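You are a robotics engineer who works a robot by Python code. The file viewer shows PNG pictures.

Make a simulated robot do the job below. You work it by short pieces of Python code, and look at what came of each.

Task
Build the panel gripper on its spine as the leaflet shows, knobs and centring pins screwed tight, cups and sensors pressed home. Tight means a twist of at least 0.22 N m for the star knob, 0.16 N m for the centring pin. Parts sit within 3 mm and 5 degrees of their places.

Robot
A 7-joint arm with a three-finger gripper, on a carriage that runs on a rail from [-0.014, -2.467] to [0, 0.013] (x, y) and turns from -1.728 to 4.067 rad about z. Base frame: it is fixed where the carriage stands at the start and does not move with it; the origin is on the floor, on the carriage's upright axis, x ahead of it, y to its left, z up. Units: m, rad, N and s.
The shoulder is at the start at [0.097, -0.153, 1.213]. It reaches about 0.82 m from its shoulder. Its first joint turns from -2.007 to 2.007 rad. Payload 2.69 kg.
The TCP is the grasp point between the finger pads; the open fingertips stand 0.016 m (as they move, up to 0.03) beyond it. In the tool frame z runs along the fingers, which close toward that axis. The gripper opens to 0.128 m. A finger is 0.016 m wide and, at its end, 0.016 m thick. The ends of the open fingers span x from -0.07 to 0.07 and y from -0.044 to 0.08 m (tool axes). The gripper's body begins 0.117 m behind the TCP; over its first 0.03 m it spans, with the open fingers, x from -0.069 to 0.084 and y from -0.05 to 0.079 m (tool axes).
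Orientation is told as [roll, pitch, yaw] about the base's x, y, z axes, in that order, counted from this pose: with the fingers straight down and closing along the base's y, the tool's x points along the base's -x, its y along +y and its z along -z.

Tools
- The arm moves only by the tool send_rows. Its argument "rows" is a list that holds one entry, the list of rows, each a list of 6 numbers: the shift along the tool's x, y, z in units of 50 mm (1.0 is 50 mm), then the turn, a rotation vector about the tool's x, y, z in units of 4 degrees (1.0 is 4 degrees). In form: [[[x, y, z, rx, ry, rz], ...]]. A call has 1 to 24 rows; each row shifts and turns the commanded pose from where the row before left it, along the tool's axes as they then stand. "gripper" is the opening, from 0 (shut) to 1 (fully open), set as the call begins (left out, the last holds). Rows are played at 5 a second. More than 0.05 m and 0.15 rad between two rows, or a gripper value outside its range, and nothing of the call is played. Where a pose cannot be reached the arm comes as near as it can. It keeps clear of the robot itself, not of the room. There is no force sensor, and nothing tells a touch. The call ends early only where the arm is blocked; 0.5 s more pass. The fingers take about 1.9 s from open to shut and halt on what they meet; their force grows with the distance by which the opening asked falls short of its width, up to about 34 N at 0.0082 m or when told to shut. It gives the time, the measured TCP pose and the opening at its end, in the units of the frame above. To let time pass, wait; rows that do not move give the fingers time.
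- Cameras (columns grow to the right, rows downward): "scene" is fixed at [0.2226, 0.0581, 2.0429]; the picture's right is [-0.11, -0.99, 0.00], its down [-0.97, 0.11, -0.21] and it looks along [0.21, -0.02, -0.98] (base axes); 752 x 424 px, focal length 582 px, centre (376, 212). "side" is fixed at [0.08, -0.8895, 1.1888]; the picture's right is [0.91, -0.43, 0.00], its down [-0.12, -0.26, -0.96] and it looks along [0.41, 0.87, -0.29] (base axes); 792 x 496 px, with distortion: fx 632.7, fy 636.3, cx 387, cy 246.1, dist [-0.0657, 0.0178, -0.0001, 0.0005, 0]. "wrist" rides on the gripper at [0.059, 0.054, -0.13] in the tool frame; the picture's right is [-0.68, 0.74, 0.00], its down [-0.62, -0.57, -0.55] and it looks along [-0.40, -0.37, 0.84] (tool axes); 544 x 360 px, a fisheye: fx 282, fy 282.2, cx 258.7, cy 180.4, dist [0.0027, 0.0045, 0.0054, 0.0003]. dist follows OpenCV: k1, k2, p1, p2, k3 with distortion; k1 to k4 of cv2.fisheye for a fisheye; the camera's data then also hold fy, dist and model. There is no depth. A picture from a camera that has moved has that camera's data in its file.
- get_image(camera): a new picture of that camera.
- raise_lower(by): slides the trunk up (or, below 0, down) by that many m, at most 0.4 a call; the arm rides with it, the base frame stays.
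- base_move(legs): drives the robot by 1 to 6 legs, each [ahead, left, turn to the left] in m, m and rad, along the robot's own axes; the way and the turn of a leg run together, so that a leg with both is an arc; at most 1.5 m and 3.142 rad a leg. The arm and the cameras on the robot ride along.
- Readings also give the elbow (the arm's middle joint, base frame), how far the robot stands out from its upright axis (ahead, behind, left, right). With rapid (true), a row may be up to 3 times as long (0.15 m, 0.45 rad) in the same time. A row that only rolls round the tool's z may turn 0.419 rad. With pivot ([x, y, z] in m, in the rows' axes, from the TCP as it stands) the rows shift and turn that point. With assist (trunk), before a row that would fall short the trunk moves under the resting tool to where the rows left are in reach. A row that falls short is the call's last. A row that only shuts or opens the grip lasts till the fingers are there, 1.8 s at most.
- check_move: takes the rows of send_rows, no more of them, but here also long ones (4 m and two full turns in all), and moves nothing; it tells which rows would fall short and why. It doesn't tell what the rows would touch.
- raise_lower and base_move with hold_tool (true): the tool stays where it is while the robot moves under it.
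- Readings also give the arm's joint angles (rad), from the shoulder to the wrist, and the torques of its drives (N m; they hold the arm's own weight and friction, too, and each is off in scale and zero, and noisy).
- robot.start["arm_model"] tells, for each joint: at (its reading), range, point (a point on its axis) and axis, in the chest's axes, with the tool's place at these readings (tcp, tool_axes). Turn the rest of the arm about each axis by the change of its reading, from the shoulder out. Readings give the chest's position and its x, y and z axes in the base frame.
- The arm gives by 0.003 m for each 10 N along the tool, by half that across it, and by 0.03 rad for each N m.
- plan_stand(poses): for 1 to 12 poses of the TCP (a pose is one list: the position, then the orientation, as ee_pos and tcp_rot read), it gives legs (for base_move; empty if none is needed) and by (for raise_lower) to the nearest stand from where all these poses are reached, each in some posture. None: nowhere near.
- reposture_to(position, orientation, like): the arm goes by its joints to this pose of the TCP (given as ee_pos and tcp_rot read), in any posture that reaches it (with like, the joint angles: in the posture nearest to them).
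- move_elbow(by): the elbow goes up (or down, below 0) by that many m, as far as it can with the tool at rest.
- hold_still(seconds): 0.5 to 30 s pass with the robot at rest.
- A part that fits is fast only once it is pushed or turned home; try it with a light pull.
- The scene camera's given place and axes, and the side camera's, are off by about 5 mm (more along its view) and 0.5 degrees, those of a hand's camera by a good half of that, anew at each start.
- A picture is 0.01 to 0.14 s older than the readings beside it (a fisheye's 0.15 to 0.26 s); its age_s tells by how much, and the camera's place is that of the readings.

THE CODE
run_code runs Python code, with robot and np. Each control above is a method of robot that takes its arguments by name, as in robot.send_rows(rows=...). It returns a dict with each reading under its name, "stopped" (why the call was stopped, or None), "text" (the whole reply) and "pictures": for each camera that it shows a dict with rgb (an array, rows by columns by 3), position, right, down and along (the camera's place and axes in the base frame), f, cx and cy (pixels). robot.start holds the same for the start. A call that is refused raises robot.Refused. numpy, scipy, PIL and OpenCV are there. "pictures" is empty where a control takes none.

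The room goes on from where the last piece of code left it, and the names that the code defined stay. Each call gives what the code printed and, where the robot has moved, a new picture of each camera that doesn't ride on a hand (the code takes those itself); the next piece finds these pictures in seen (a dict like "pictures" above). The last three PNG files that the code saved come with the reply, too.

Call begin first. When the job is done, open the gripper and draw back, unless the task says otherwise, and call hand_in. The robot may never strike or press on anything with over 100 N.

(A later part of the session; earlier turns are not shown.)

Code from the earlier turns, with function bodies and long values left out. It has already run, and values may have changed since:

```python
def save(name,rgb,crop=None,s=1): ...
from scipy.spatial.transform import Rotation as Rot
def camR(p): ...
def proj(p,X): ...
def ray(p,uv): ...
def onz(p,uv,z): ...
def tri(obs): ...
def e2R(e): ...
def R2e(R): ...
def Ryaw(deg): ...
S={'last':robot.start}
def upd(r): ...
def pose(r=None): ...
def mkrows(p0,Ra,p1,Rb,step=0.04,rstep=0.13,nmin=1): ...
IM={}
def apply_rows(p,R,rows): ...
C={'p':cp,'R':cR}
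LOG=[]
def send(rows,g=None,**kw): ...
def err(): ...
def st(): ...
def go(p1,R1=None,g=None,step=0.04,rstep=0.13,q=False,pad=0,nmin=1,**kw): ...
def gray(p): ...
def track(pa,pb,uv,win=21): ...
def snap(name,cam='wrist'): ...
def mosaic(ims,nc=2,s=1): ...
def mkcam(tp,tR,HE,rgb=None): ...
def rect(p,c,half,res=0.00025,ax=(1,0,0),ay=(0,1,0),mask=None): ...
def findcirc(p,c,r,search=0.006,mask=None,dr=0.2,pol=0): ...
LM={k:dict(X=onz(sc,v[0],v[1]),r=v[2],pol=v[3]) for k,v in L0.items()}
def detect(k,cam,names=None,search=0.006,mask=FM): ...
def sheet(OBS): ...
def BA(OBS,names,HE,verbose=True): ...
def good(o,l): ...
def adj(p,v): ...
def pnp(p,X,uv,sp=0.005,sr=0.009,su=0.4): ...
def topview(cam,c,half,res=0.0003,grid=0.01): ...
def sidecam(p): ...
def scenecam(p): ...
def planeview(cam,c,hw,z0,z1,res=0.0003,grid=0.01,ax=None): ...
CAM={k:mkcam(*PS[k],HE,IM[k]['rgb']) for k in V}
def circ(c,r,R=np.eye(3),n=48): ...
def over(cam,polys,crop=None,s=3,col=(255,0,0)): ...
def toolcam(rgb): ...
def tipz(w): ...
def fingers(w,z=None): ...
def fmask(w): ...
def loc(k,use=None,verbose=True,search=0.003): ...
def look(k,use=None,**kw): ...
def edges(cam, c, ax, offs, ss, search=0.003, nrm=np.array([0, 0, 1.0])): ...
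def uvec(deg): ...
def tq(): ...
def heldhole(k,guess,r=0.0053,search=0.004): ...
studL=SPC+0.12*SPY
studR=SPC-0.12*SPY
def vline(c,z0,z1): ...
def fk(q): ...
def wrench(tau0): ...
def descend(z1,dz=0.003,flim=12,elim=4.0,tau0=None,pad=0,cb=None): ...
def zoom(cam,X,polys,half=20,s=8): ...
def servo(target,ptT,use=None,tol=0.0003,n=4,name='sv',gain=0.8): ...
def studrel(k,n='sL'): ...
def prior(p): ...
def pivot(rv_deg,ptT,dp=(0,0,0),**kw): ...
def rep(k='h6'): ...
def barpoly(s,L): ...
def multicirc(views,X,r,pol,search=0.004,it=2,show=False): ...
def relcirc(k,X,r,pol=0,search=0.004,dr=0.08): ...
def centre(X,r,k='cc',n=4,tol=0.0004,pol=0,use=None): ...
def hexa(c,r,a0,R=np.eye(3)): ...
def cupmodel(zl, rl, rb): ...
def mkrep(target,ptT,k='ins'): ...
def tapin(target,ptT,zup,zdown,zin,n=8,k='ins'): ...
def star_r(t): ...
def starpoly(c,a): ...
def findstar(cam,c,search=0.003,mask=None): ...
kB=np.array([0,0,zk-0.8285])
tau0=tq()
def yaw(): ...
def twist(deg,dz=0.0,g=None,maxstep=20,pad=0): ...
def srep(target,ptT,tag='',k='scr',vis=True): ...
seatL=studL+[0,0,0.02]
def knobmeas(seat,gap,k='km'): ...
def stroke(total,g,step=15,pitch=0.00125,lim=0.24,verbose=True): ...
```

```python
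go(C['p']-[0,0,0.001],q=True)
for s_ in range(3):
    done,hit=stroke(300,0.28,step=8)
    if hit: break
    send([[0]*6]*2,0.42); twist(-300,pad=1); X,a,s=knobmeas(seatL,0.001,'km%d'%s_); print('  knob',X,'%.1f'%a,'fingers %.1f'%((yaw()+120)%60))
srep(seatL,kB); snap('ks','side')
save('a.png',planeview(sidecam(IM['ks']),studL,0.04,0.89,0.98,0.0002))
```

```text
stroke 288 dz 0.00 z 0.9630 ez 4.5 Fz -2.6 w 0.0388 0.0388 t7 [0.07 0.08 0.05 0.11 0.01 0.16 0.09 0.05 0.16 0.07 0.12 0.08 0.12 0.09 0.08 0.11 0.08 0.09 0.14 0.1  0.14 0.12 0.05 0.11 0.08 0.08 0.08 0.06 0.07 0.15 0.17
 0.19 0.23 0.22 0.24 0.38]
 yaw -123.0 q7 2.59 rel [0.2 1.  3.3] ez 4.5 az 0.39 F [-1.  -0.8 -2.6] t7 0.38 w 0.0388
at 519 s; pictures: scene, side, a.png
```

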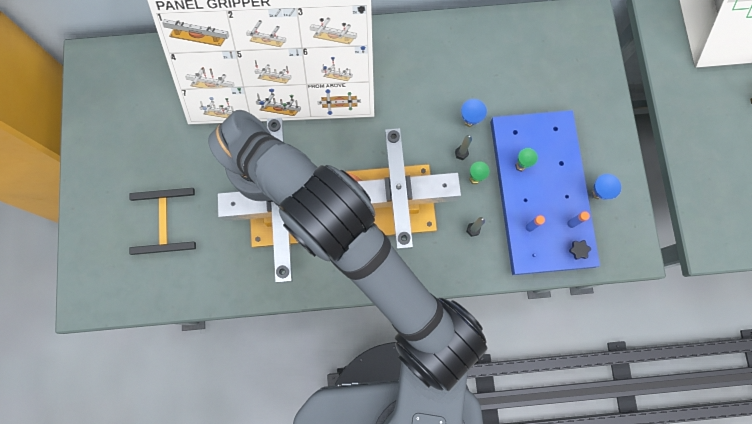

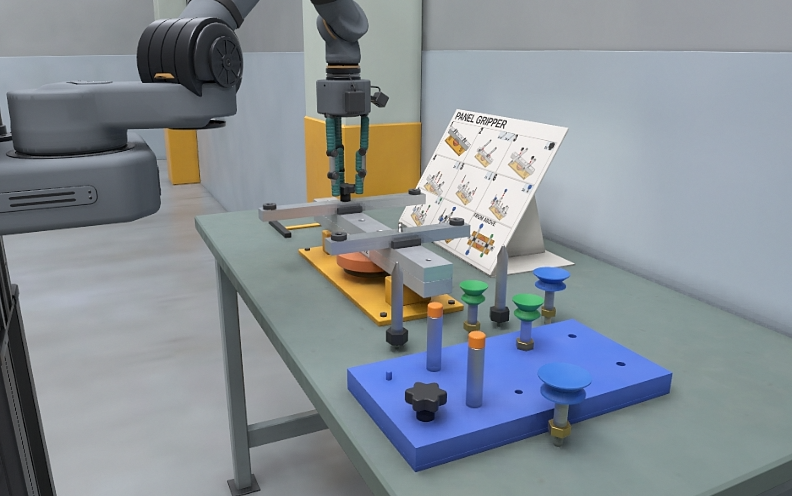

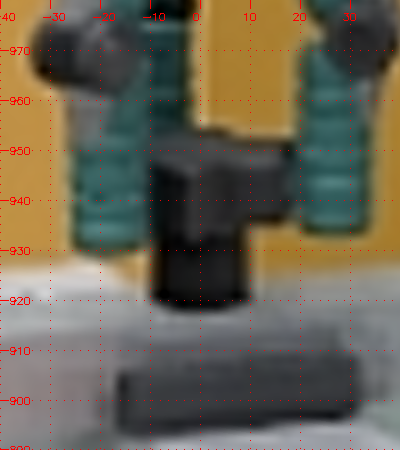

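```python
def t7avg(n=5):
    v=[tq()[6]]
    for i in range(n-1): send([[0]*6]); v.append(tq()[6])
    return np.array(v)
print(t7avg(6))
for i in range(6):
    twist(3); v=t7avg(5); print('yaw %.1f'%yaw(),v,'mean %.3f'%v.mean(),'az %.2f'%err()[1][2],S['last']['grip_width'],S['last']['joint angles'][6])
    if v.mean()>0.45: break
```

```text
[0.38 0.22 0.21 0.18 0.14 0.1 ]
yaw -126.0 [0.36 0.3  0.28 0.2  0.14] mean 0.256 az 0.01 0.0388 2.648
yaw -129.0 [0.37 0.35 0.25 0.22 0.21] mean 0.280 az 0.08 0.0394 2.697
yaw -132.0 [0.35 0.33 0.21 0.45 0.27] mean 0.322 az 0.28 0.0394 2.745
yaw -135.0 [0.42 0.31 0.27 0.23 0.21] mean 0.288 az -0.10 0.0394 2.801
yaw -138.0 [0.42 0.33 0.23 0.27 0.25] mean 0.300 az 0.20 0.0394 2.848
yaw -141.0 [0.46 0.36 0.32 0.3  0.26] mean 0.340 az 0.11 0.0394 2.901
at 530 s; pictures: scene, side
```

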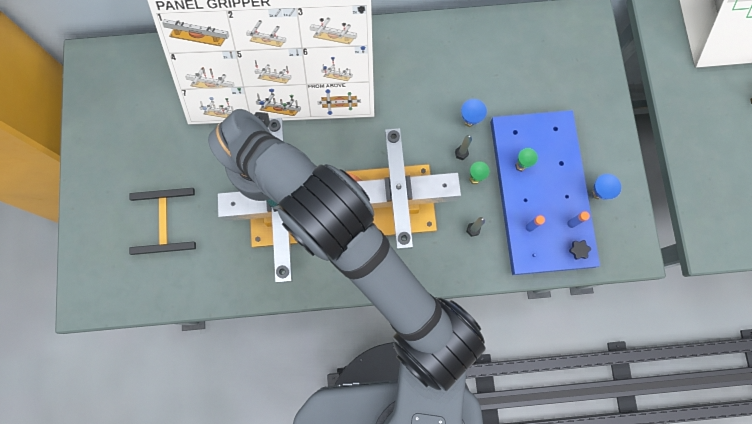

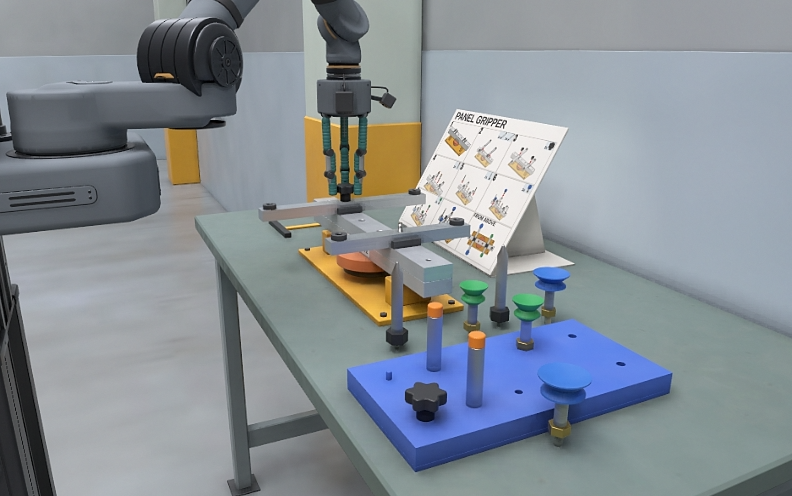

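```python
send([[0]*6]*2,0.42); X,a,s=knobmeas(seatL,0.0); print(X,a,'fingers %.1f'%((yaw()+120)%60))
twist(-130,pad=1); idle=[]
for i in range(5): twist(2); idle.append(tq()[6])
print('idle cw',idle,np.mean(idle)); X,a1,s=knobmeas(seatL,0.0); print(X,a1,'fingers %.1f'%((yaw()+120)%60))
dd=((yaw()+120-a1+30)%60)-30; twist(dd); 
send([[0]*6]*3,0.2); print(tq()[6],S['last']['grip_width'])
for i in range(4):
    twist(2); print('t7',tq()[6],'az %.2f'%err()[1][2])
    if tq()[6]>0.58: break
send([[0]*6]*2,0.42); X,a2,s=knobmeas(seatL,0.0); print(X,a2,'turned',a1-a2)
```

```text
[0.5211 0.219  0.9494] 48.67791856441062 fingers 39.0
idle cw [np.float64(0.09), np.float64(0.06), np.float64(0.05), np.float64(0.09), np.float64(0.05)] 0.068
[0.5222 0.2187 0.9494] 46.48849713209051 fingers 39.0
0.06 0.0385
t7 0.35 az 0.27
t7 0.47 az 0.61
t7 0.45 az 0.43
t7 0.45 az 0.48
[0.5221 0.2189 0.9494] 38.8637540823333 turned 7.624743049757207
at 541 s; pictures: scene, side
```

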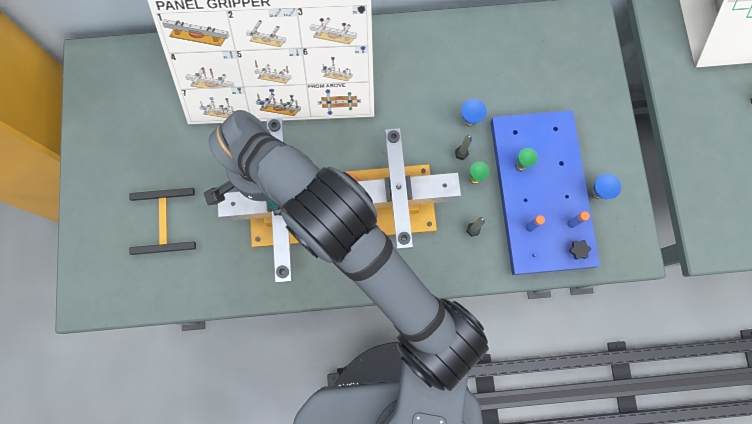

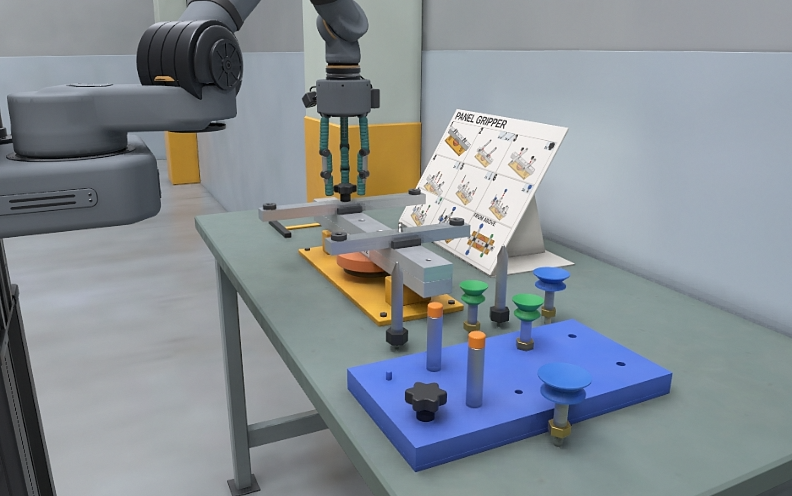

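```python
go(np.r_[C['p'][:2],1.02],step=0.015,q=True); print(S['last']['chest position'],S['last']['trunk travel left (down, up)'])
KB=np.array([0.3677,-0.385,0.858])
go([0.46,-0.1,1.02],-30,q=True); go([KB[0],KB[1],1.0],-30.2,g=0.44,pad=1); go([KB[0],KB[1],0.895],step=0.02,pad=2)
c=look('kn2'); X,a,s=findstar(c,KB,mask=c['mask']); print(X,a,s)
assert np.linalg.norm(X-KB)<0.002 and s>0.25
d=X-c['tp']; go([C['p'][0]+0.8*d[0],C['p'][1]+0.8*d[1],0.8685],step=0.008,pad=2)
c=look('kn3'); X,a,s=findstar(c,KB,mask=c['mask']); print(X,a,s)
assert np.linalg.norm((X-c['tp'])[:2])<0.002
for g in [0.36,0.31,0.27,0.15]:
    send([[0]*6]*3,g)
st(); c=look('kn4'); zk=c['tp'][2]
go(C['p']+[0,0,0.015],step=0.004,q=True); go(C['p']+[0,0,0.02],step=0.008,pad=2)
c=look('kn5'); print(findstar(toolcam(c['rgb']),[0,0,zk-0.858],mask=c['mask']))
save('a.png',mosaic([over(toolcam(IM[k]['rgb']),[circ([0,0,zk-0.858],0.0216)],(200,110,330,230),4) for k in ['kn3','kn4','kn5']],3))
```

```text
[-0.0001, -0.0005, 1.1783] [-0.798, 0.192]
t547 p [ 0.3661 -0.3861  1.0051] rot [ -0.1   0.1 -30.1] w 0.0564 e [-1.6 -1.1  5.1] [0.01 0.13 0.06] q [ 1.3  -0.58  0.48  1.87 -0.25  0.93 -0.44]
t549 p [ 0.3658 -0.3867  0.9008] rot [ -0.1   0.  -30.3] w 0.0564 e [-1.9 -1.7  5.8] [-0.05  0.03 -0.05] q [ 1.37 -0.66  0.74  1.92 -0.15  0.56 -0.32]
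kn2 tcp [ 0.3655 -0.3867  0.9001] rot [ -0.01  -0.01 -30.25] d_cmd [-2.2 -1.7  5.1] ['t4', 't6'] [0.  0.1]
[ 0.368  -0.3853  0.858 ] 29.48784419806881 0.315001647626352
t550 p [ 0.3679 -0.3849  0.8734] rot [ -0.1   0.  -30.3] w 0.0564 e [-1.8 -1.   4.9] [-0.05  0.03 -0.05] q [ 1.36 -0.66  0.82  1.91 -0.13  0.48 -0.29]
kn3 tcp [ 0.3677 -0.3845  0.8737] rot [ -0.03   0.03 -30.23] d_cmd [-2.  -0.6  5.2] ['t6'] [0.1]
[ 0.368  -0.3853  0.858 ] 29.317357478161515 0.31168552281282413
t554 p [ 0.3679 -0.3849  0.8734] rot [ -0.1   0.  -30.3] w 0.0388 e [-1.8 -1.   4.9] [-0.05  0.03 -0.05] q [ 1.36 -0.66  0.81  1.91 -0.13  0.48 -0.29]
kn4 tcp [ 0.3675 -0.3852  0.8736] rot [ -0.03   0.03 -30.23] d_cmd [-2.2 -1.4  5.1] ['t6'] [0.]
t557 p [ 0.3687 -0.3823  0.9083] rot [ -0.1   0.  -30.3] w 0.0388 e [-1.   1.6  4.8] [-0.05  0.03 -0.05] q [ 1.35 -0.65  0.71  1.92 -0.15  0.58 -0.31]
kn5 tcp [ 0.3681 -0.3832  0.9083] rot [ -0.06   0.05 -30.27] d_cmd [-1.6  0.7  4.8] ['t4', 't6'] [0.1 0. ]
(array([-0.0011,  0.0005,  0.0156]), np.float64(0.19284157983644865), np.float64(0.34778099481203906))
at 557 s; pictures: scene, side, a.png
```

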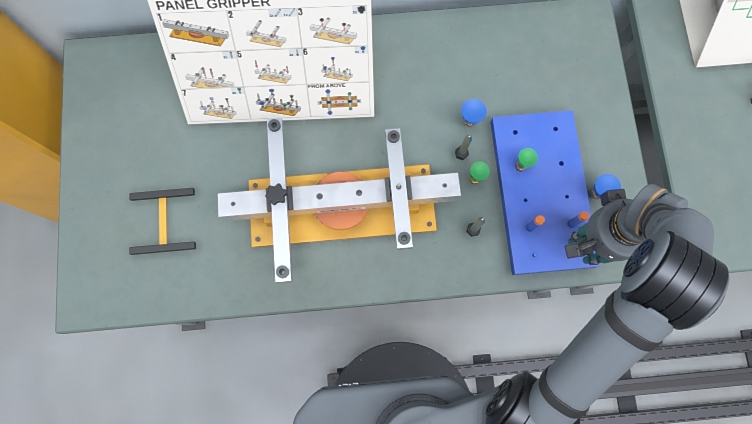

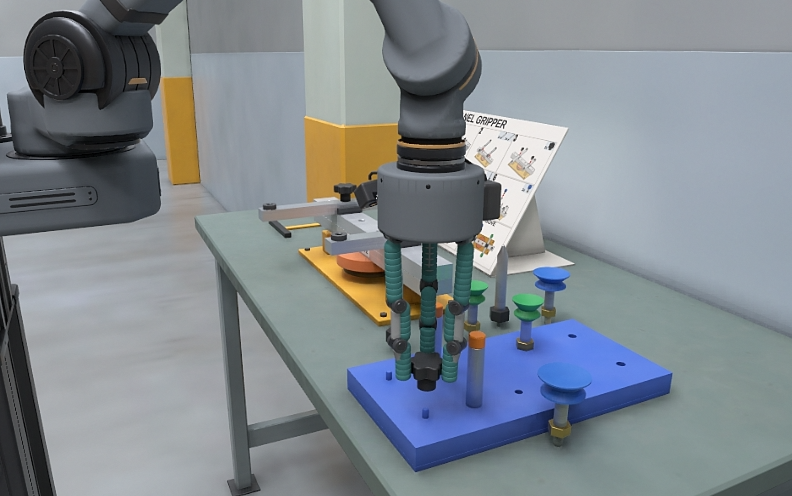

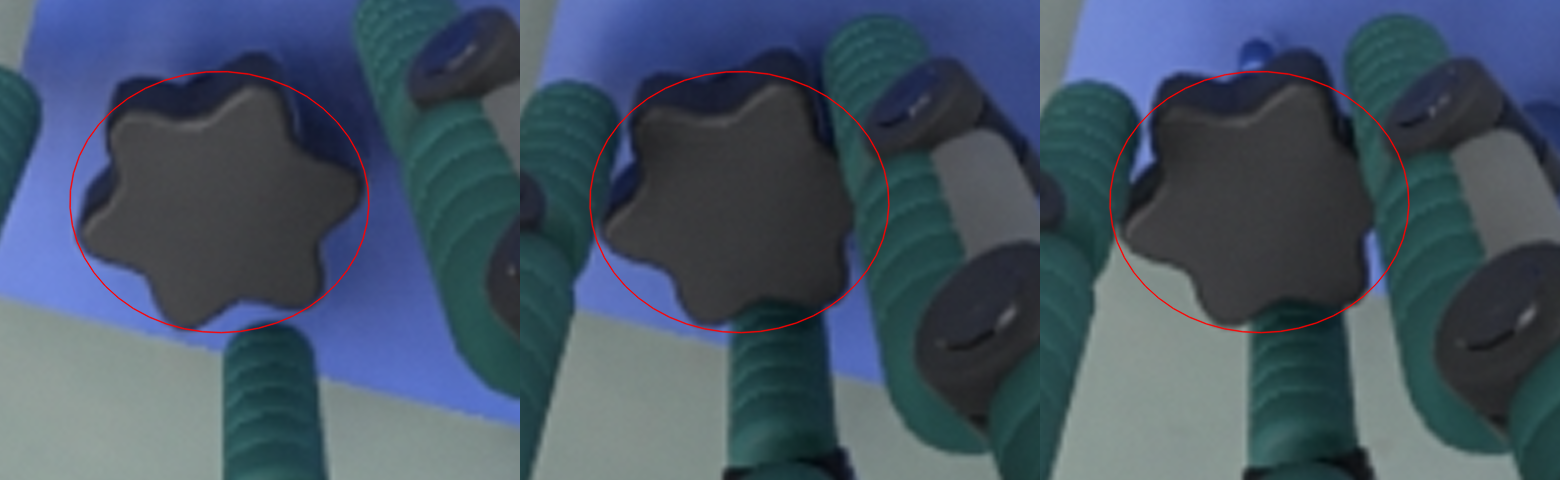

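```python
C['p']=C['p']+[-0.0015,-0.0005,0.0048]
kB=np.array([-0.0007,0.0003,zk-0.8285]); seatR=studR+[0,0,0.02]
go(np.r_[C['p'][:2],1.025],step=0.025,q=True)
go([0.46,-0.15,1.025],60,q=True); go([studR[0],studR[1],1.025],140,pad=1)
go([studR[0],studR[1],0.986],step=0.012,pad=2)
c=servo(studR,kB,n=5,gain=0.7); c=look('kn6'); tau0=tq()
ok=descend(0.962,0.002,tau0=tau0,flim=4.5,elim=3.5,cb=mkrep(seatR,kB))
```

```text
t566 p [ 0.5192 -0.0202  1.0256] rot [  0.1   0.1 139.8] w 0.0388 e [-0.8  0.7  0.6] [-0.08 -0.01 -0.2 ] q [ 0.81 -1.08  0.46  1.78 -0.29  1.06 -2.46]
t567 p [ 0.5215 -0.0189  0.9854] rot [ -0.1   0.1 139.8] w 0.0388 e [ 1.5  2.  -0.6] [ 0.01 -0.08 -0.2 ] q [ 0.83 -1.1   0.55  1.82 -0.24  0.9  -2.41]
  servo [-0.43 -0.94  0.  ] z 0.9408 [  0.01   0.03 139.85]
  servo [-1.03 -0.86  0.  ] z 0.9416 [  0.05   0.05 139.87]
  servo [-0.02  0.22  0.  ] z 0.9421 [  0.07   0.04 139.87]
kn6 tcp [ 0.5208 -0.0213  0.9873] rot [  0.07   0.04 139.87] d_cmd [1.8 0.9 1.3] ['b3', 'b4'] [0.2 0.1]
z 0.9840 e [0.9 1.4 0.5] a [-0.1 -0.  -0.2] F [-1.  -0.6  2.1] Mz 0.05 w 0.0388
      rel [-0.24 -0.32 19.35]
z 0.9820 e [ 1.4  2.8 -0.2] a [-0.1 -0.  -0.2] F [-0.7 -0.3  0.3] Mz 0.01 w 0.0388
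      rel [-0.39 -0.3  17.62]
z 0.9800 e [ 2.1  1.8 -0.4] a [-0.1 -0.  -0.2] F [-0.5 -0.5  0.6] Mz 0.01 w 0.0388
      rel [-0.23 -0.33 15.24]
z 0.9780 e [2.5 0.4 0.6] a [-0.1 -0.  -0.2] F [-1.  -0.4  1.3] Mz 0.00 w 0.0388
      rel [ 0.86 -0.38 14.12]
z 0.9760 e [ 2.   1.9 -0.2] a [-0.1 -0.  -0.2] F [-0.2 -0.6  0.4] Mz -0.05 w 0.0388
      rel [-0.09 -0.28 10.58]
z 0.9740 e [1.2 1.4 0.8] a [-0.1 -0.  -0.2] F [-0.9 -0.4  1.2] Mz 0.03 w 0.0388
      rel [ 0.45 -0.19  9.37]
z 0.9720 e [2.  0.8 1.1] a [-0.1 -0.  -0.2] F [-0.8 -0.6  0.3] Mz -0.01 w 0.0388
      rel [ 0.41 -0.26  7.99]
z 0.9700 e [0.6 1.2 0.8] a [-0.  -0.  -0.1] F [-1.   1.8  3.2] Mz -0.06 w 0.0388
      rel [ 0.13 -0.34  7.08]
z 0.9680 e [0.6 1.2 2.8] a [-0.1  0.  -0.1] F [-2.4  1.8  6. ] Mz -0.03 w 0.0388
      rel [-0.14 -0.07  6.48]
contact
at 573 s; pictures: scene, side
```

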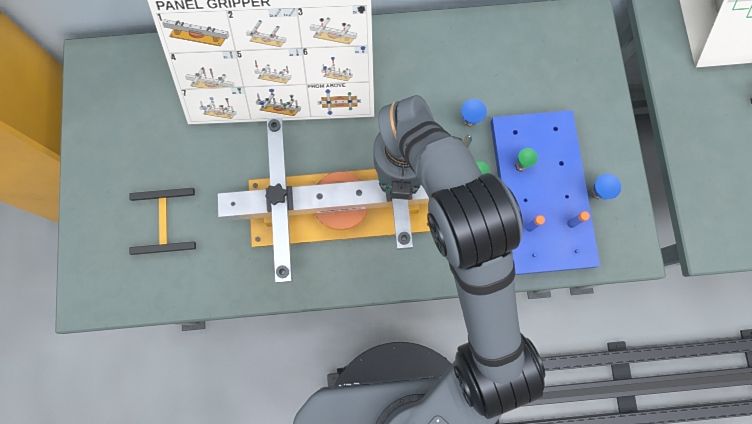

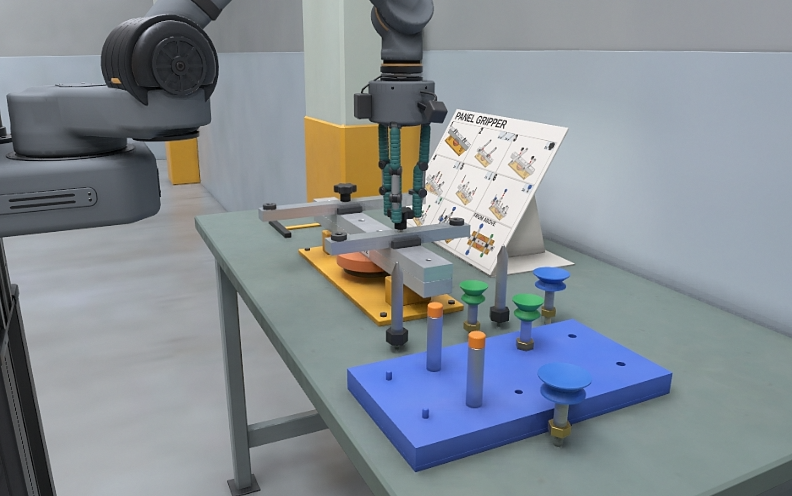

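```python
def stroke(total,g,step=20,lim=0.24,feed=0.0005,verbose=True):
    if g is not None: send([[0]*6]*3,g)
    w0=S['last']['grip_width']; z0=S['last']['ee_pos'][2]; T=[];done=0;hit=False;nf=120
    while done<total-1e-6:
        s=min(step,total-done); twist(s); done+=s; T.append(tq()[6])
        if T[-1]>lim or S['last']['stopped']: hit=True; break
        if done>=nf and feed: go(C['p']-[0,0,feed],q=True); nf+=120
    if verbose: print('stroke %.0f'%done,'dz %.2f'%((S['last']['ee_pos'][2]-z0)*1000),'z %.4f'%S['last']['ee_pos'][2],'e',err()[0].round(1),'Fz %.1f'%wrench(tau0)[2],'w',w0,S['last']['grip_width'],'q7',S['last']['joint angles'][6],'t7',np.round(T,2))
    return done,hit
done,hit=stroke(300,None)
go(C['p']+[0,0,0.002],q=True,pad=1)
for s_ in range(3):
    if hit: break
    send([[0]*6]*2,0.42); 
    if s_==0: go(C['p']-[0,0,0.002],q=True)
    twist(-300,pad=1); X,a,s=knobmeas(seatR,0.005-0.001*s_,'km%d'%s_); print('  knob',X,'%.1f'%a,'fingers %.1f'%((yaw()+120)%60),'tcp',CAM['km%d'%s_]['tp'])
    done,hit=stroke(300,0.27)
snap('ks','side')
save('a.png',mosaic([planeview(sidecam(IM[k]),studR,0.04,0.89,0.98,0.0002) for k in ['km0s','km1s','km2s','ks']],4))
```

```text
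stroke 300 dz 0.10 z 0.9709 e [-0.   1.3  3.9] Fz 6.5 w 0.0388 0.0388 q7 2.834 t7 [0.1  0.12 0.12 0.11 0.11 0.12 0.07 0.11 0.11 0.09 0.11 0.07 0.12 0.11 0.07]
  knob [ 0.5202 -0.0217  0.9544] 19.7 fingers 20.0 tcp [ 0.5207 -0.0224  0.9681]
stroke 300 dz -1.90 z 0.9670 e [-0.   2.5  1. ] Fz 4.2 w 0.0384 0.0387 q7 2.847 t7 [ 0.02  0.01 -0.01  0.13  0.11  0.11  0.09  0.11  0.06  0.1   0.04 -0.03  0.05  0.03  0.07]
  knob [ 0.5178 -0.0222  0.9534] 22.5 fingers 20.0 tcp [ 0.5187 -0.0216  0.966 ]
stroke 300 dz -1.10 z 0.9660 e [1.9 2.4 1. ] Fz -2.4 w 0.0391 0.0385 q7 2.843 t7 [ 0.11  0.09  0.05  0.07  0.13  0.11  0.04 -0.04  0.13  0.05  0.07  0.07  0.1   0.11  0.12]
  knob [ 0.5202 -0.0214  0.9524] 20.6 fingers 20.0 tcp [ 0.5205 -0.022   0.9668]
stroke 300 dz -1.70 z 0.9646 e [1.3 0.7 0.6] Fz 1.4 w 0.0387 0.0384 q7 2.848 t7 [ 0.09  0.09  0.1   0.13  0.    0.03  0.09  0.11  0.1   0.11 -0.01  0.12  0.05  0.11  0.09]
at 634 s; pictures: scene, side, a.png
```

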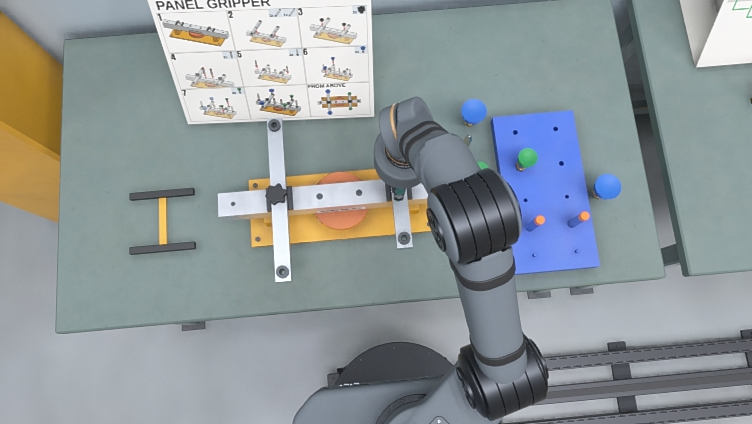

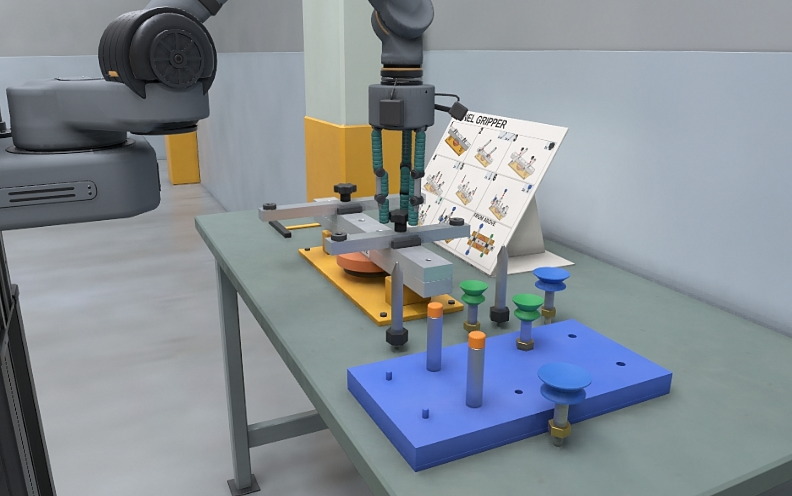

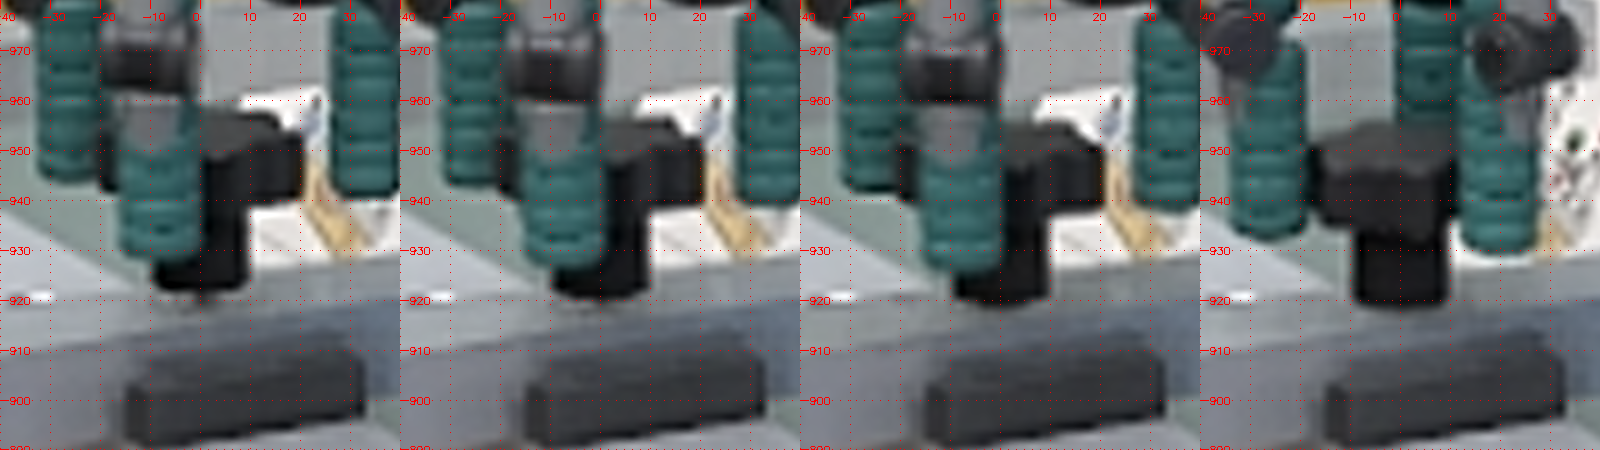

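```python
for s_ in range(2):
    send([[0]*6]*2,0.42); twist(-300,pad=1); X,a,s=knobmeas(seatR,0.001); print('  knob',X,'%.1f'%a,'fingers %.1f'%((yaw()+120)%60))
    done,hit=stroke(300,0.25,step=10,lim=0.27)
    if hit: break
send([[0]*6]*2,0.42); twist(-180,pad=1); X,a1,s=knobmeas(seatR,0.0); print(X,a1,'fingers %.1f'%((yaw()+120)%60))
dd=((yaw()+120-a1+30)%60)-30; twist(dd)
send([[0]*6]*3,0.2); T=[]
for i in range(25):
    twist(3); T.append(tq()[6]); print('t7',tq()[6],'az %.2f'%err()[1][2],end=' | ')
    if len(T)>=3 and np.mean(T[-3:])>0.44 or T[-1]>0.6: break
send([[0]*6]*2,0.42); X,a2,s=knobmeas(seatR,0.0); print(X,a2,'turned',(a1-a2)%60,'asked',3*len(T))
save('a.png',mosaic([planeview(sidecam(IM['kms']),s,0.04,0.89,0.98,0.0002) for s in [studL,studR]],4))
```

```text
knob [ 0.5201 -0.0209  0.9504] 19.2 fingers 20.0
stroke 270 dz -0.70 z 0.9638 e [1.9 1.7 0.8] Fz 0.7 w 0.0385 0.0385 q7 2.323 t7 [0.09 0.1  0.1  0.09 0.11 0.09 0.06 0.11 0.14 0.12 0.08 0.14 0.03 0.13 0.14 0.13 0.11 0.1  0.1  0.11 0.1  0.11 0.11 0.2  0.18 0.23 0.28]
[ 0.5178 -0.0204  0.9494] 51.307380547078346 fingers 50.0
t7 0.3 az 0.80 | t7 0.32 az 0.53 | t7 0.29 az 0.32 | t7 0.38 az 0.28 | t7 0.22 az 0.13 | t7 0.39 az 0.61 | t7 0.36 az 0.63 | t7 0.39 az 0.48 | t7 0.44 az 0.62 | t7 0.41 az 0.46 | t7 0.45 az 0.60 | t7 0.42 az 0.68 | t7 0.52 az 0.70 | [ 0.5208 -0.0214  0.9494] 11.860145630638048 turned 39.447234916440294 asked 39
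at 668 s; pictures: scene, side, a.png
```

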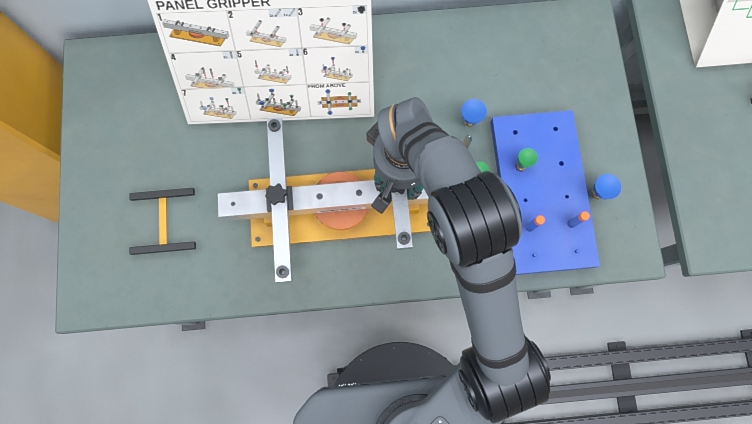

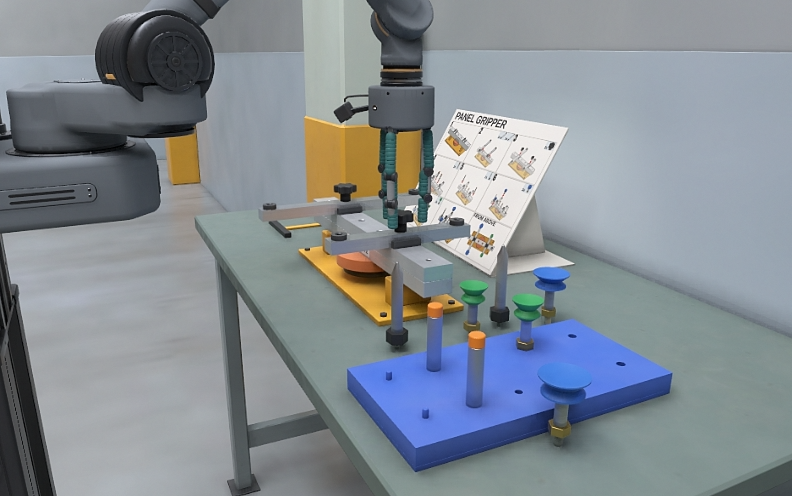

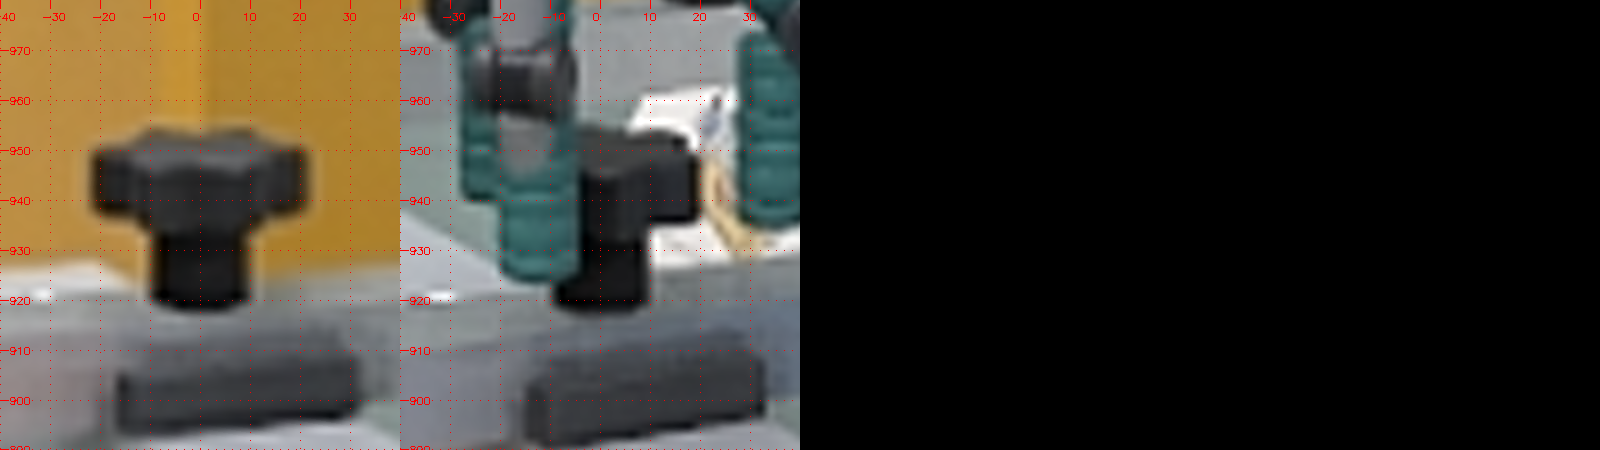

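```python
go(np.r_[C['p'][:2],1.02],step=0.015,q=True)
sA=LM['sA']['X']; print(sA,LM['sA']['r'])
go([sA[0],sA[1],1.02],-10,g=0.36,pad=1); go([sA[0],sA[1],0.955],step=0.02,pad=2)
d=centre(sA,0.0088,'se1',n=3,tol=0.0008)
assert d is not None
go(np.r_[C['p'][:2],0.908],step=0.01,pad=2)
d=centre(sA,0.0088,'se2',n=4)
save('a.png',mosaic([over(CAM[k],[circ(sA,0.0088)],(150,40,400,260),3) for k in ['se1','se2']],2))
```

```text
[ 0.4282 -0.2953  0.911 ] 0.00881056129530501
t671 p [ 0.4242 -0.2895  1.02  ] rot [  0.3  -0.1 -10.4] w 0.0464 e [-4.   5.8  0. ] [ 0.32 -0.17 -0.37] q [ 1.29 -0.88  0.43  1.87 -0.25  0.98 -0.5 ]
t672 p [ 0.4274 -0.2928  0.9547] rot [  0.2  -0.2 -10.1] w 0.0464 e [-0.8  2.5 -0.3] [ 0.14 -0.2  -0.14] q [ 1.33 -0.93  0.59  1.9  -0.19  0.75 -0.43]
  centre d [ 0.42 -1.97] X [ 0.4288 -0.2947  0.911 ] r 8.84 rms 0.22 frac 1.00 z 0.9553
  centre d [-0.44 -0.63] X [ 0.4289 -0.295   0.911 ] r 8.72 rms 0.36 frac 1.00 z 0.9555
t675 p [ 0.4276 -0.2959  0.9089] rot [  0.2  -0.3 -10.1] w 0.0464 e [-0.9  0.9  0.9] [ 0.12 -0.31 -0.14] q [ 1.34 -0.93  0.72  1.92 -0.14  0.59 -0.39]
  centre d [1.   0.22] X [ 0.4283 -0.2951  0.911 ] r 8.80 rms 0.29 frac 0.71 z 0.9082
  centre d [0.45 0.08] X [ 0.4283 -0.2952  0.911 ] r 8.84 rms 0.37 frac 0.71 z 0.9089
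  centre d [-0.55  0.27] X [ 0.4285 -0.2951  0.911 ] r 8.83 rms 0.31 frac 0.73 z 0.9087
  centre d [-0.58  0.29] X [ 0.4285 -0.2951  0.911 ] r 8.84 rms 0.28 frac 0.75 z 0.9088
at 677 s; pictures: scene, side, a.png
```

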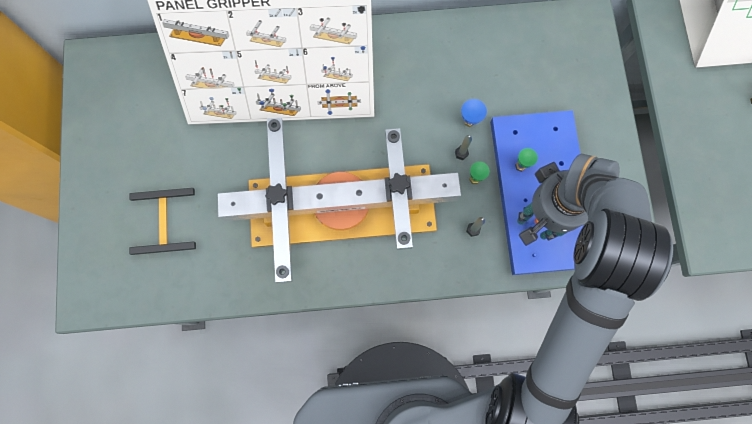

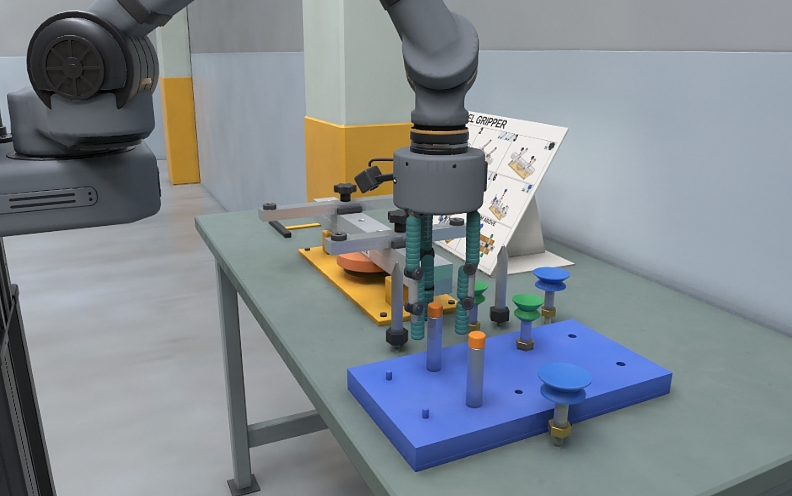

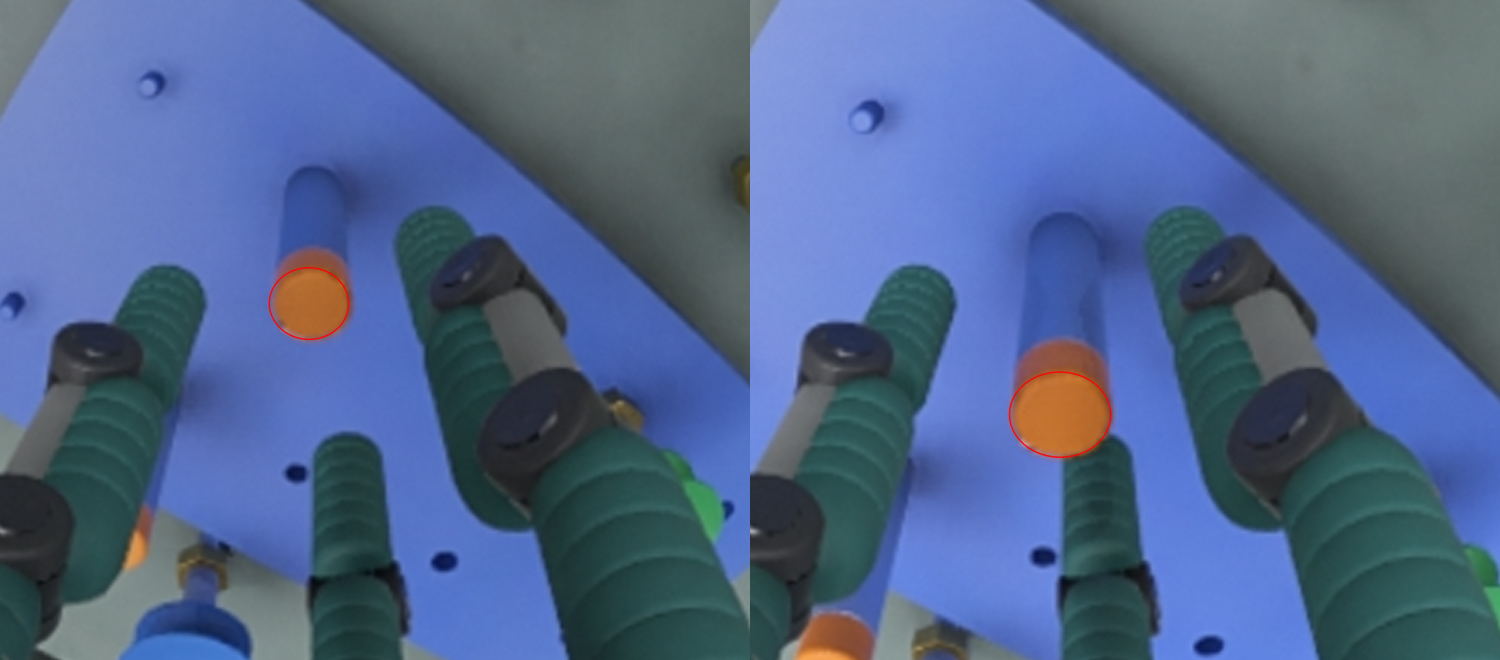

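```python
def sync(n=8,pos=False):
    E=[];A=[]
    for cp_,cR_,r in LOG[-n:]:
        E.append(np.array(r['ee_pos'])-cp_); A.append(Rot.from_matrix(e2R(r['tcp_rot'])@cR_.T).as_rotvec())
    a=np.mean(A,0); e=np.mean(E,0); print('sync',(e*1000).round(1),np.degrees(a).round(2))
    C['R']=Rot.from_rotvec(a*0.85).as_matrix()@C['R']
    if pos: C['p']=C['p']+e*0.85
for g in [0.22,0.16,0.12,0.0]:
    send([[0]*6]*3,g)
st(); c=look('se3'); zs=c['tp'][2]; tau0=tq()
for i in range(5):
    go(C['p']+[0,0,0.005],q=True); print(wrench(tau0).round(1),err()[0].round(1))
go(C['p']+[0,0,0.015],step=0.008,pad=2)
sync(14)
c=look('se4'); snap('ks','side')
save('a.png',mosaic([over(toolcam(IM[k]['rgb']),[circ([0,0,zs-0.911],0.0088),circ([0,0,zs-0.8285],0.009)],(200,100,330,230),4) for k in ['se3','se4']],3))
save('b.png',planeview(sidecam(IM['ks']),c['tp'],0.05,0.81,0.96,0.0002))
```

```text
t682 p [ 0.4283 -0.2939  0.9086] rot [  0.2  -0.2 -10.1] w 0.0181 e [-0.9  2.5  0.6] [ 0.14 -0.2  -0.14] q [ 1.34 -0.93  0.72  1.91 -0.14  0.59 -0.39]
se3 tcp [ 0.4289 -0.2947  0.9082] rot [  0.12  -0.15 -10.1 ] d_cmd [-0.3  1.7  0.2] [] []
[ 0.4  0.3 -1.6  0. ] [-1.4  1.9  0.9]
[ 0.3 -0.3 -1.1  0.1] [-0.6  1.5  0.9]
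[ 0.7  0.6 -2.5  0. ] [-0.1  1.8  1.3]
[ 0.4  0.1 -1.7  0. ] [0.5 2.4 0.7]
[ 0.3  0.6 -1.1  0. ] [0.6 1.2 0.8]
t686 p [ 0.4289 -0.2949  0.9482] rot [  0.    0.2 -10.1] w 0.0181 e [-0.3  1.5  0.2] [ 0.03  0.17 -0.08] q [ 1.31 -0.9   0.61  1.9  -0.19  0.74 -0.43]
sync [-0.6  2.1  0.7] [ 0.13 -0.22 -0.16]
se4 tcp [ 0.429  -0.295   0.9484] rot [  0.09   0.2  -10.14] d_cmd [-0.2  1.4  0.4] ['hR'] [0.1]
at 686 s; pictures: scene, side, a.png, b.png
```

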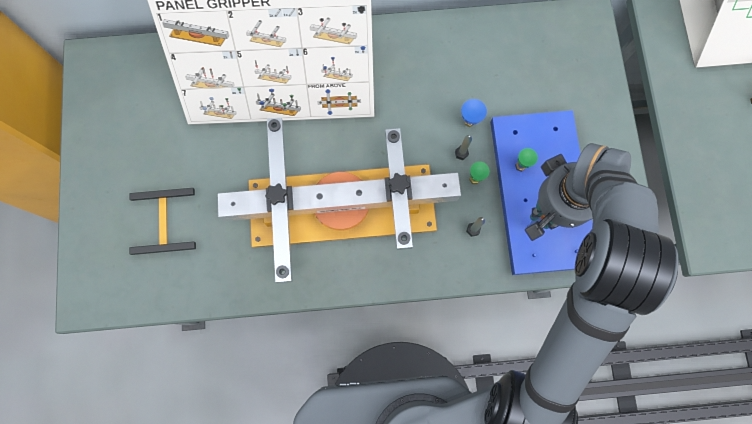

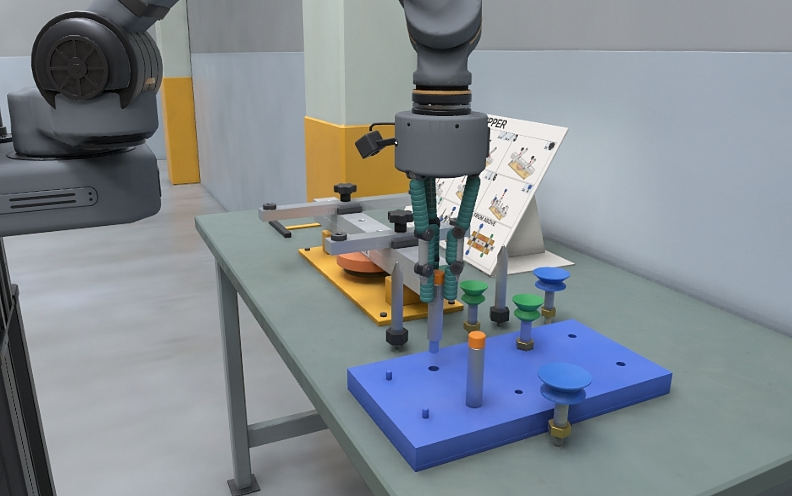

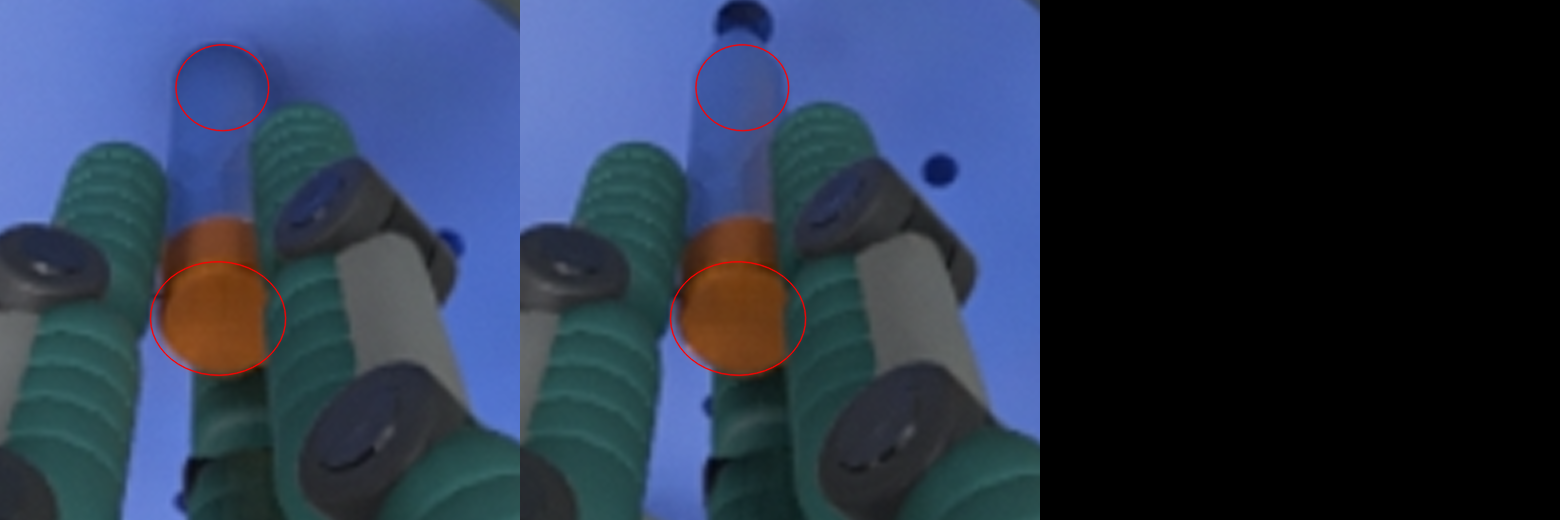

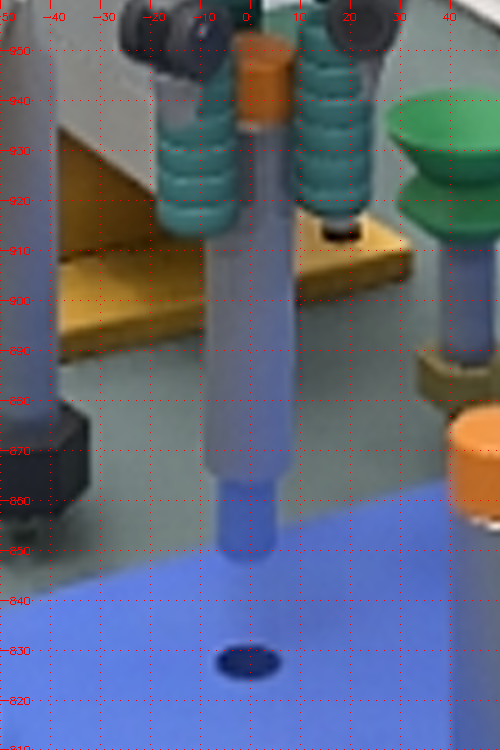

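```python
C['R']=Rot.from_rotvec(-np.radians([0.13,-0.22,-0.16])*0.85).as_matrix()@C['R']
sT=np.array([0,0,zs-0.8285+0.018]); H=LM['hS1']['X']
go(np.r_[C['p'][:2],1.085],step=0.025,q=True)
go([H[0],H[1],1.085],-47,pad=1); go([H[0],H[1],1.025],step=0.015,pad=2); c=look('se5')
go([H[0],H[1],1.002],step=0.012,pad=2)
c=servo(H,sT,n=6,gain=0.7); c=look('se6'); tau0=tq(); snap('ks','side')
ok=descend(0.978,0.002,tau0=tau0,flim=5,elim=4,cb=mkrep(H,sT))
save('a.png',mosaic([over(CAM[k],[circ(H,0.0065)],None,1.5) for k in ['se5','se6','ins']],2))
save('b.png',planeview(sidecam(IM['ks']),H,0.04,0.88,1.0,0.0002))
```

```text
t690 p [0.5188 0.1414 1.0849] rot [  0.4   0.1 -47. ] w 0.0175 e [-2.4  2.3 -0.1] [ 0.36 -0.22 -0.04] q [ 0.5  -1.09  0.46  1.52 -0.39  1.37  1.03]
t692 p [0.523  0.1417 1.0267] rot [  0.1   0.2 -47. ] w 0.0181 e [1.8 2.6 1.7] [ 0.2   0.03 -0.04] q [ 0.53 -1.12  0.55  1.6  -0.32  1.17  1.09]
se5 tcp [0.5237 0.1418 1.0264] rot [  0.09   0.08 -47.  ] d_cmd [2.5 2.7 1.4] [] []
t693 p [0.5235 0.1416 1.0035] rot [  0.1   0.2 -47. ] w 0.0177 e [2.3 2.5 1.5] [ 0.2   0.03 -0.04] q [ 0.54 -1.13  0.6   1.62 -0.29  1.08  1.12]
  servo [-3.1  -2.38  0.  ] z 0.9060 [  0.09   0.09 -47.04]
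  servo [-1.12 -0.63  0.  ] z 0.9054 [  0.06   0.05 -46.98]
  servo [-0.9   0.52  0.  ] z 0.9050 [  0.07   0.06 -47.03]
  servo [ 0.86 -0.18  0.  ] z 0.9049 [  0.04   0.07 -47.03]
  servo [ 0.91 -0.18  0.  ] z 0.9049 [  0.03   0.07 -47.03]
  servo [ 0.86 -0.18  0.  ] z 0.9049 [  0.04   0.07 -47.03]
se6 tcp [0.5204 0.1391 1.0027] rot [  0.04   0.07 -47.03] d_cmd [1.5 2.  0.7] [] []
z 1.0000 e [2.8 1.2 1.3] a [ 0.2  0.  -0. ] F [-0.3 -0.2  1.2] Mz 0.06 w 0.0176
      rel [ 0.13 -0.56  3.87]
z 0.9980 e [1.9 1.2 1.3] a [ 0.2  0.  -0. ] F [ 0.1 -0.3  0.7] Mz -0.02 w 0.0176
      rel [-0.04 -1.09  1.41]
z 0.9960 e [2.8 1.8 0.9] a [ 0.2  0.  -0. ] F [ 0.2 -0.   0.8] Mz 0.00 w 0.0176
      rel [ 0.29 -0.84 -0.52]
z 0.9940 e [2.5 0.  1.9] a [ 0.3 -0.1 -0. ] F [0.1 0.5 1.8] Mz 0.06 w 0.0176
      rel [-0.05 -0.59 -1.78]
z 0.9920 e [1.3 0.1 1.8] a [ 0.2 -0.3 -0. ] F [0.9 0.9 1.5] Mz 0.08 w 0.0176
      rel [ 0.09 -0.93 -3.95]
z 0.9900 e [3.  0.6 0.5] a [ 0.3 -0.2 -0. ] F [1.1 1.2 1.1] Mz -0.00 w 0.0176
      rel [ 0.59 -0.84 -6.66]
z 0.9880 e [0.6 1.7 1.3] a [ 0.3 -0.4 -0.1] F [ 2.3  1.8 -0.2] Mz -0.01 w 0.0176
      rel [-0.16 -0.44 -8.  ]
z 0.9860 e [1.  2.2 2.9] a [ 0.  -0.4  0. ] F [1.9 0.4 2. ] Mz 0.09 w 0.0176
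      rel [ 0.16 -0.69 -9.07]
z 0.9840 e [0.4 0.5 2.4] a [-0.1 -0.4  0. ] F [3.1 0.1 0.5] Mz 0.02 w 0.0176
      rel [ -0.91  -0.93 -11.8 ]
z 0.9820 e [1.8 2.3 1.4] a [ 0.  -0.4  0. ] F [ 2.6 -0.   1.5] Mz 0.08 w 0.0176
      rel [  0.27   0.16 -13.99]
z 0.9800 e [2.6 1.5 1.9] a [-0.1 -0.4  0. ] F [2.9 1.2 0.9] Mz 0.07 w 0.0176
      rel [  0.43  -0.42 -15.64]
z 0.9780 e [2.1 1.8 2.7] a [-0.1 -0.4  0. ] F [4.4 1.4 3.7] Mz -0.05 w 0.0176
      rel [  0.63  -0.73 -16.71]
at 702 s; pictures: scene, side, a.png, b.png
```

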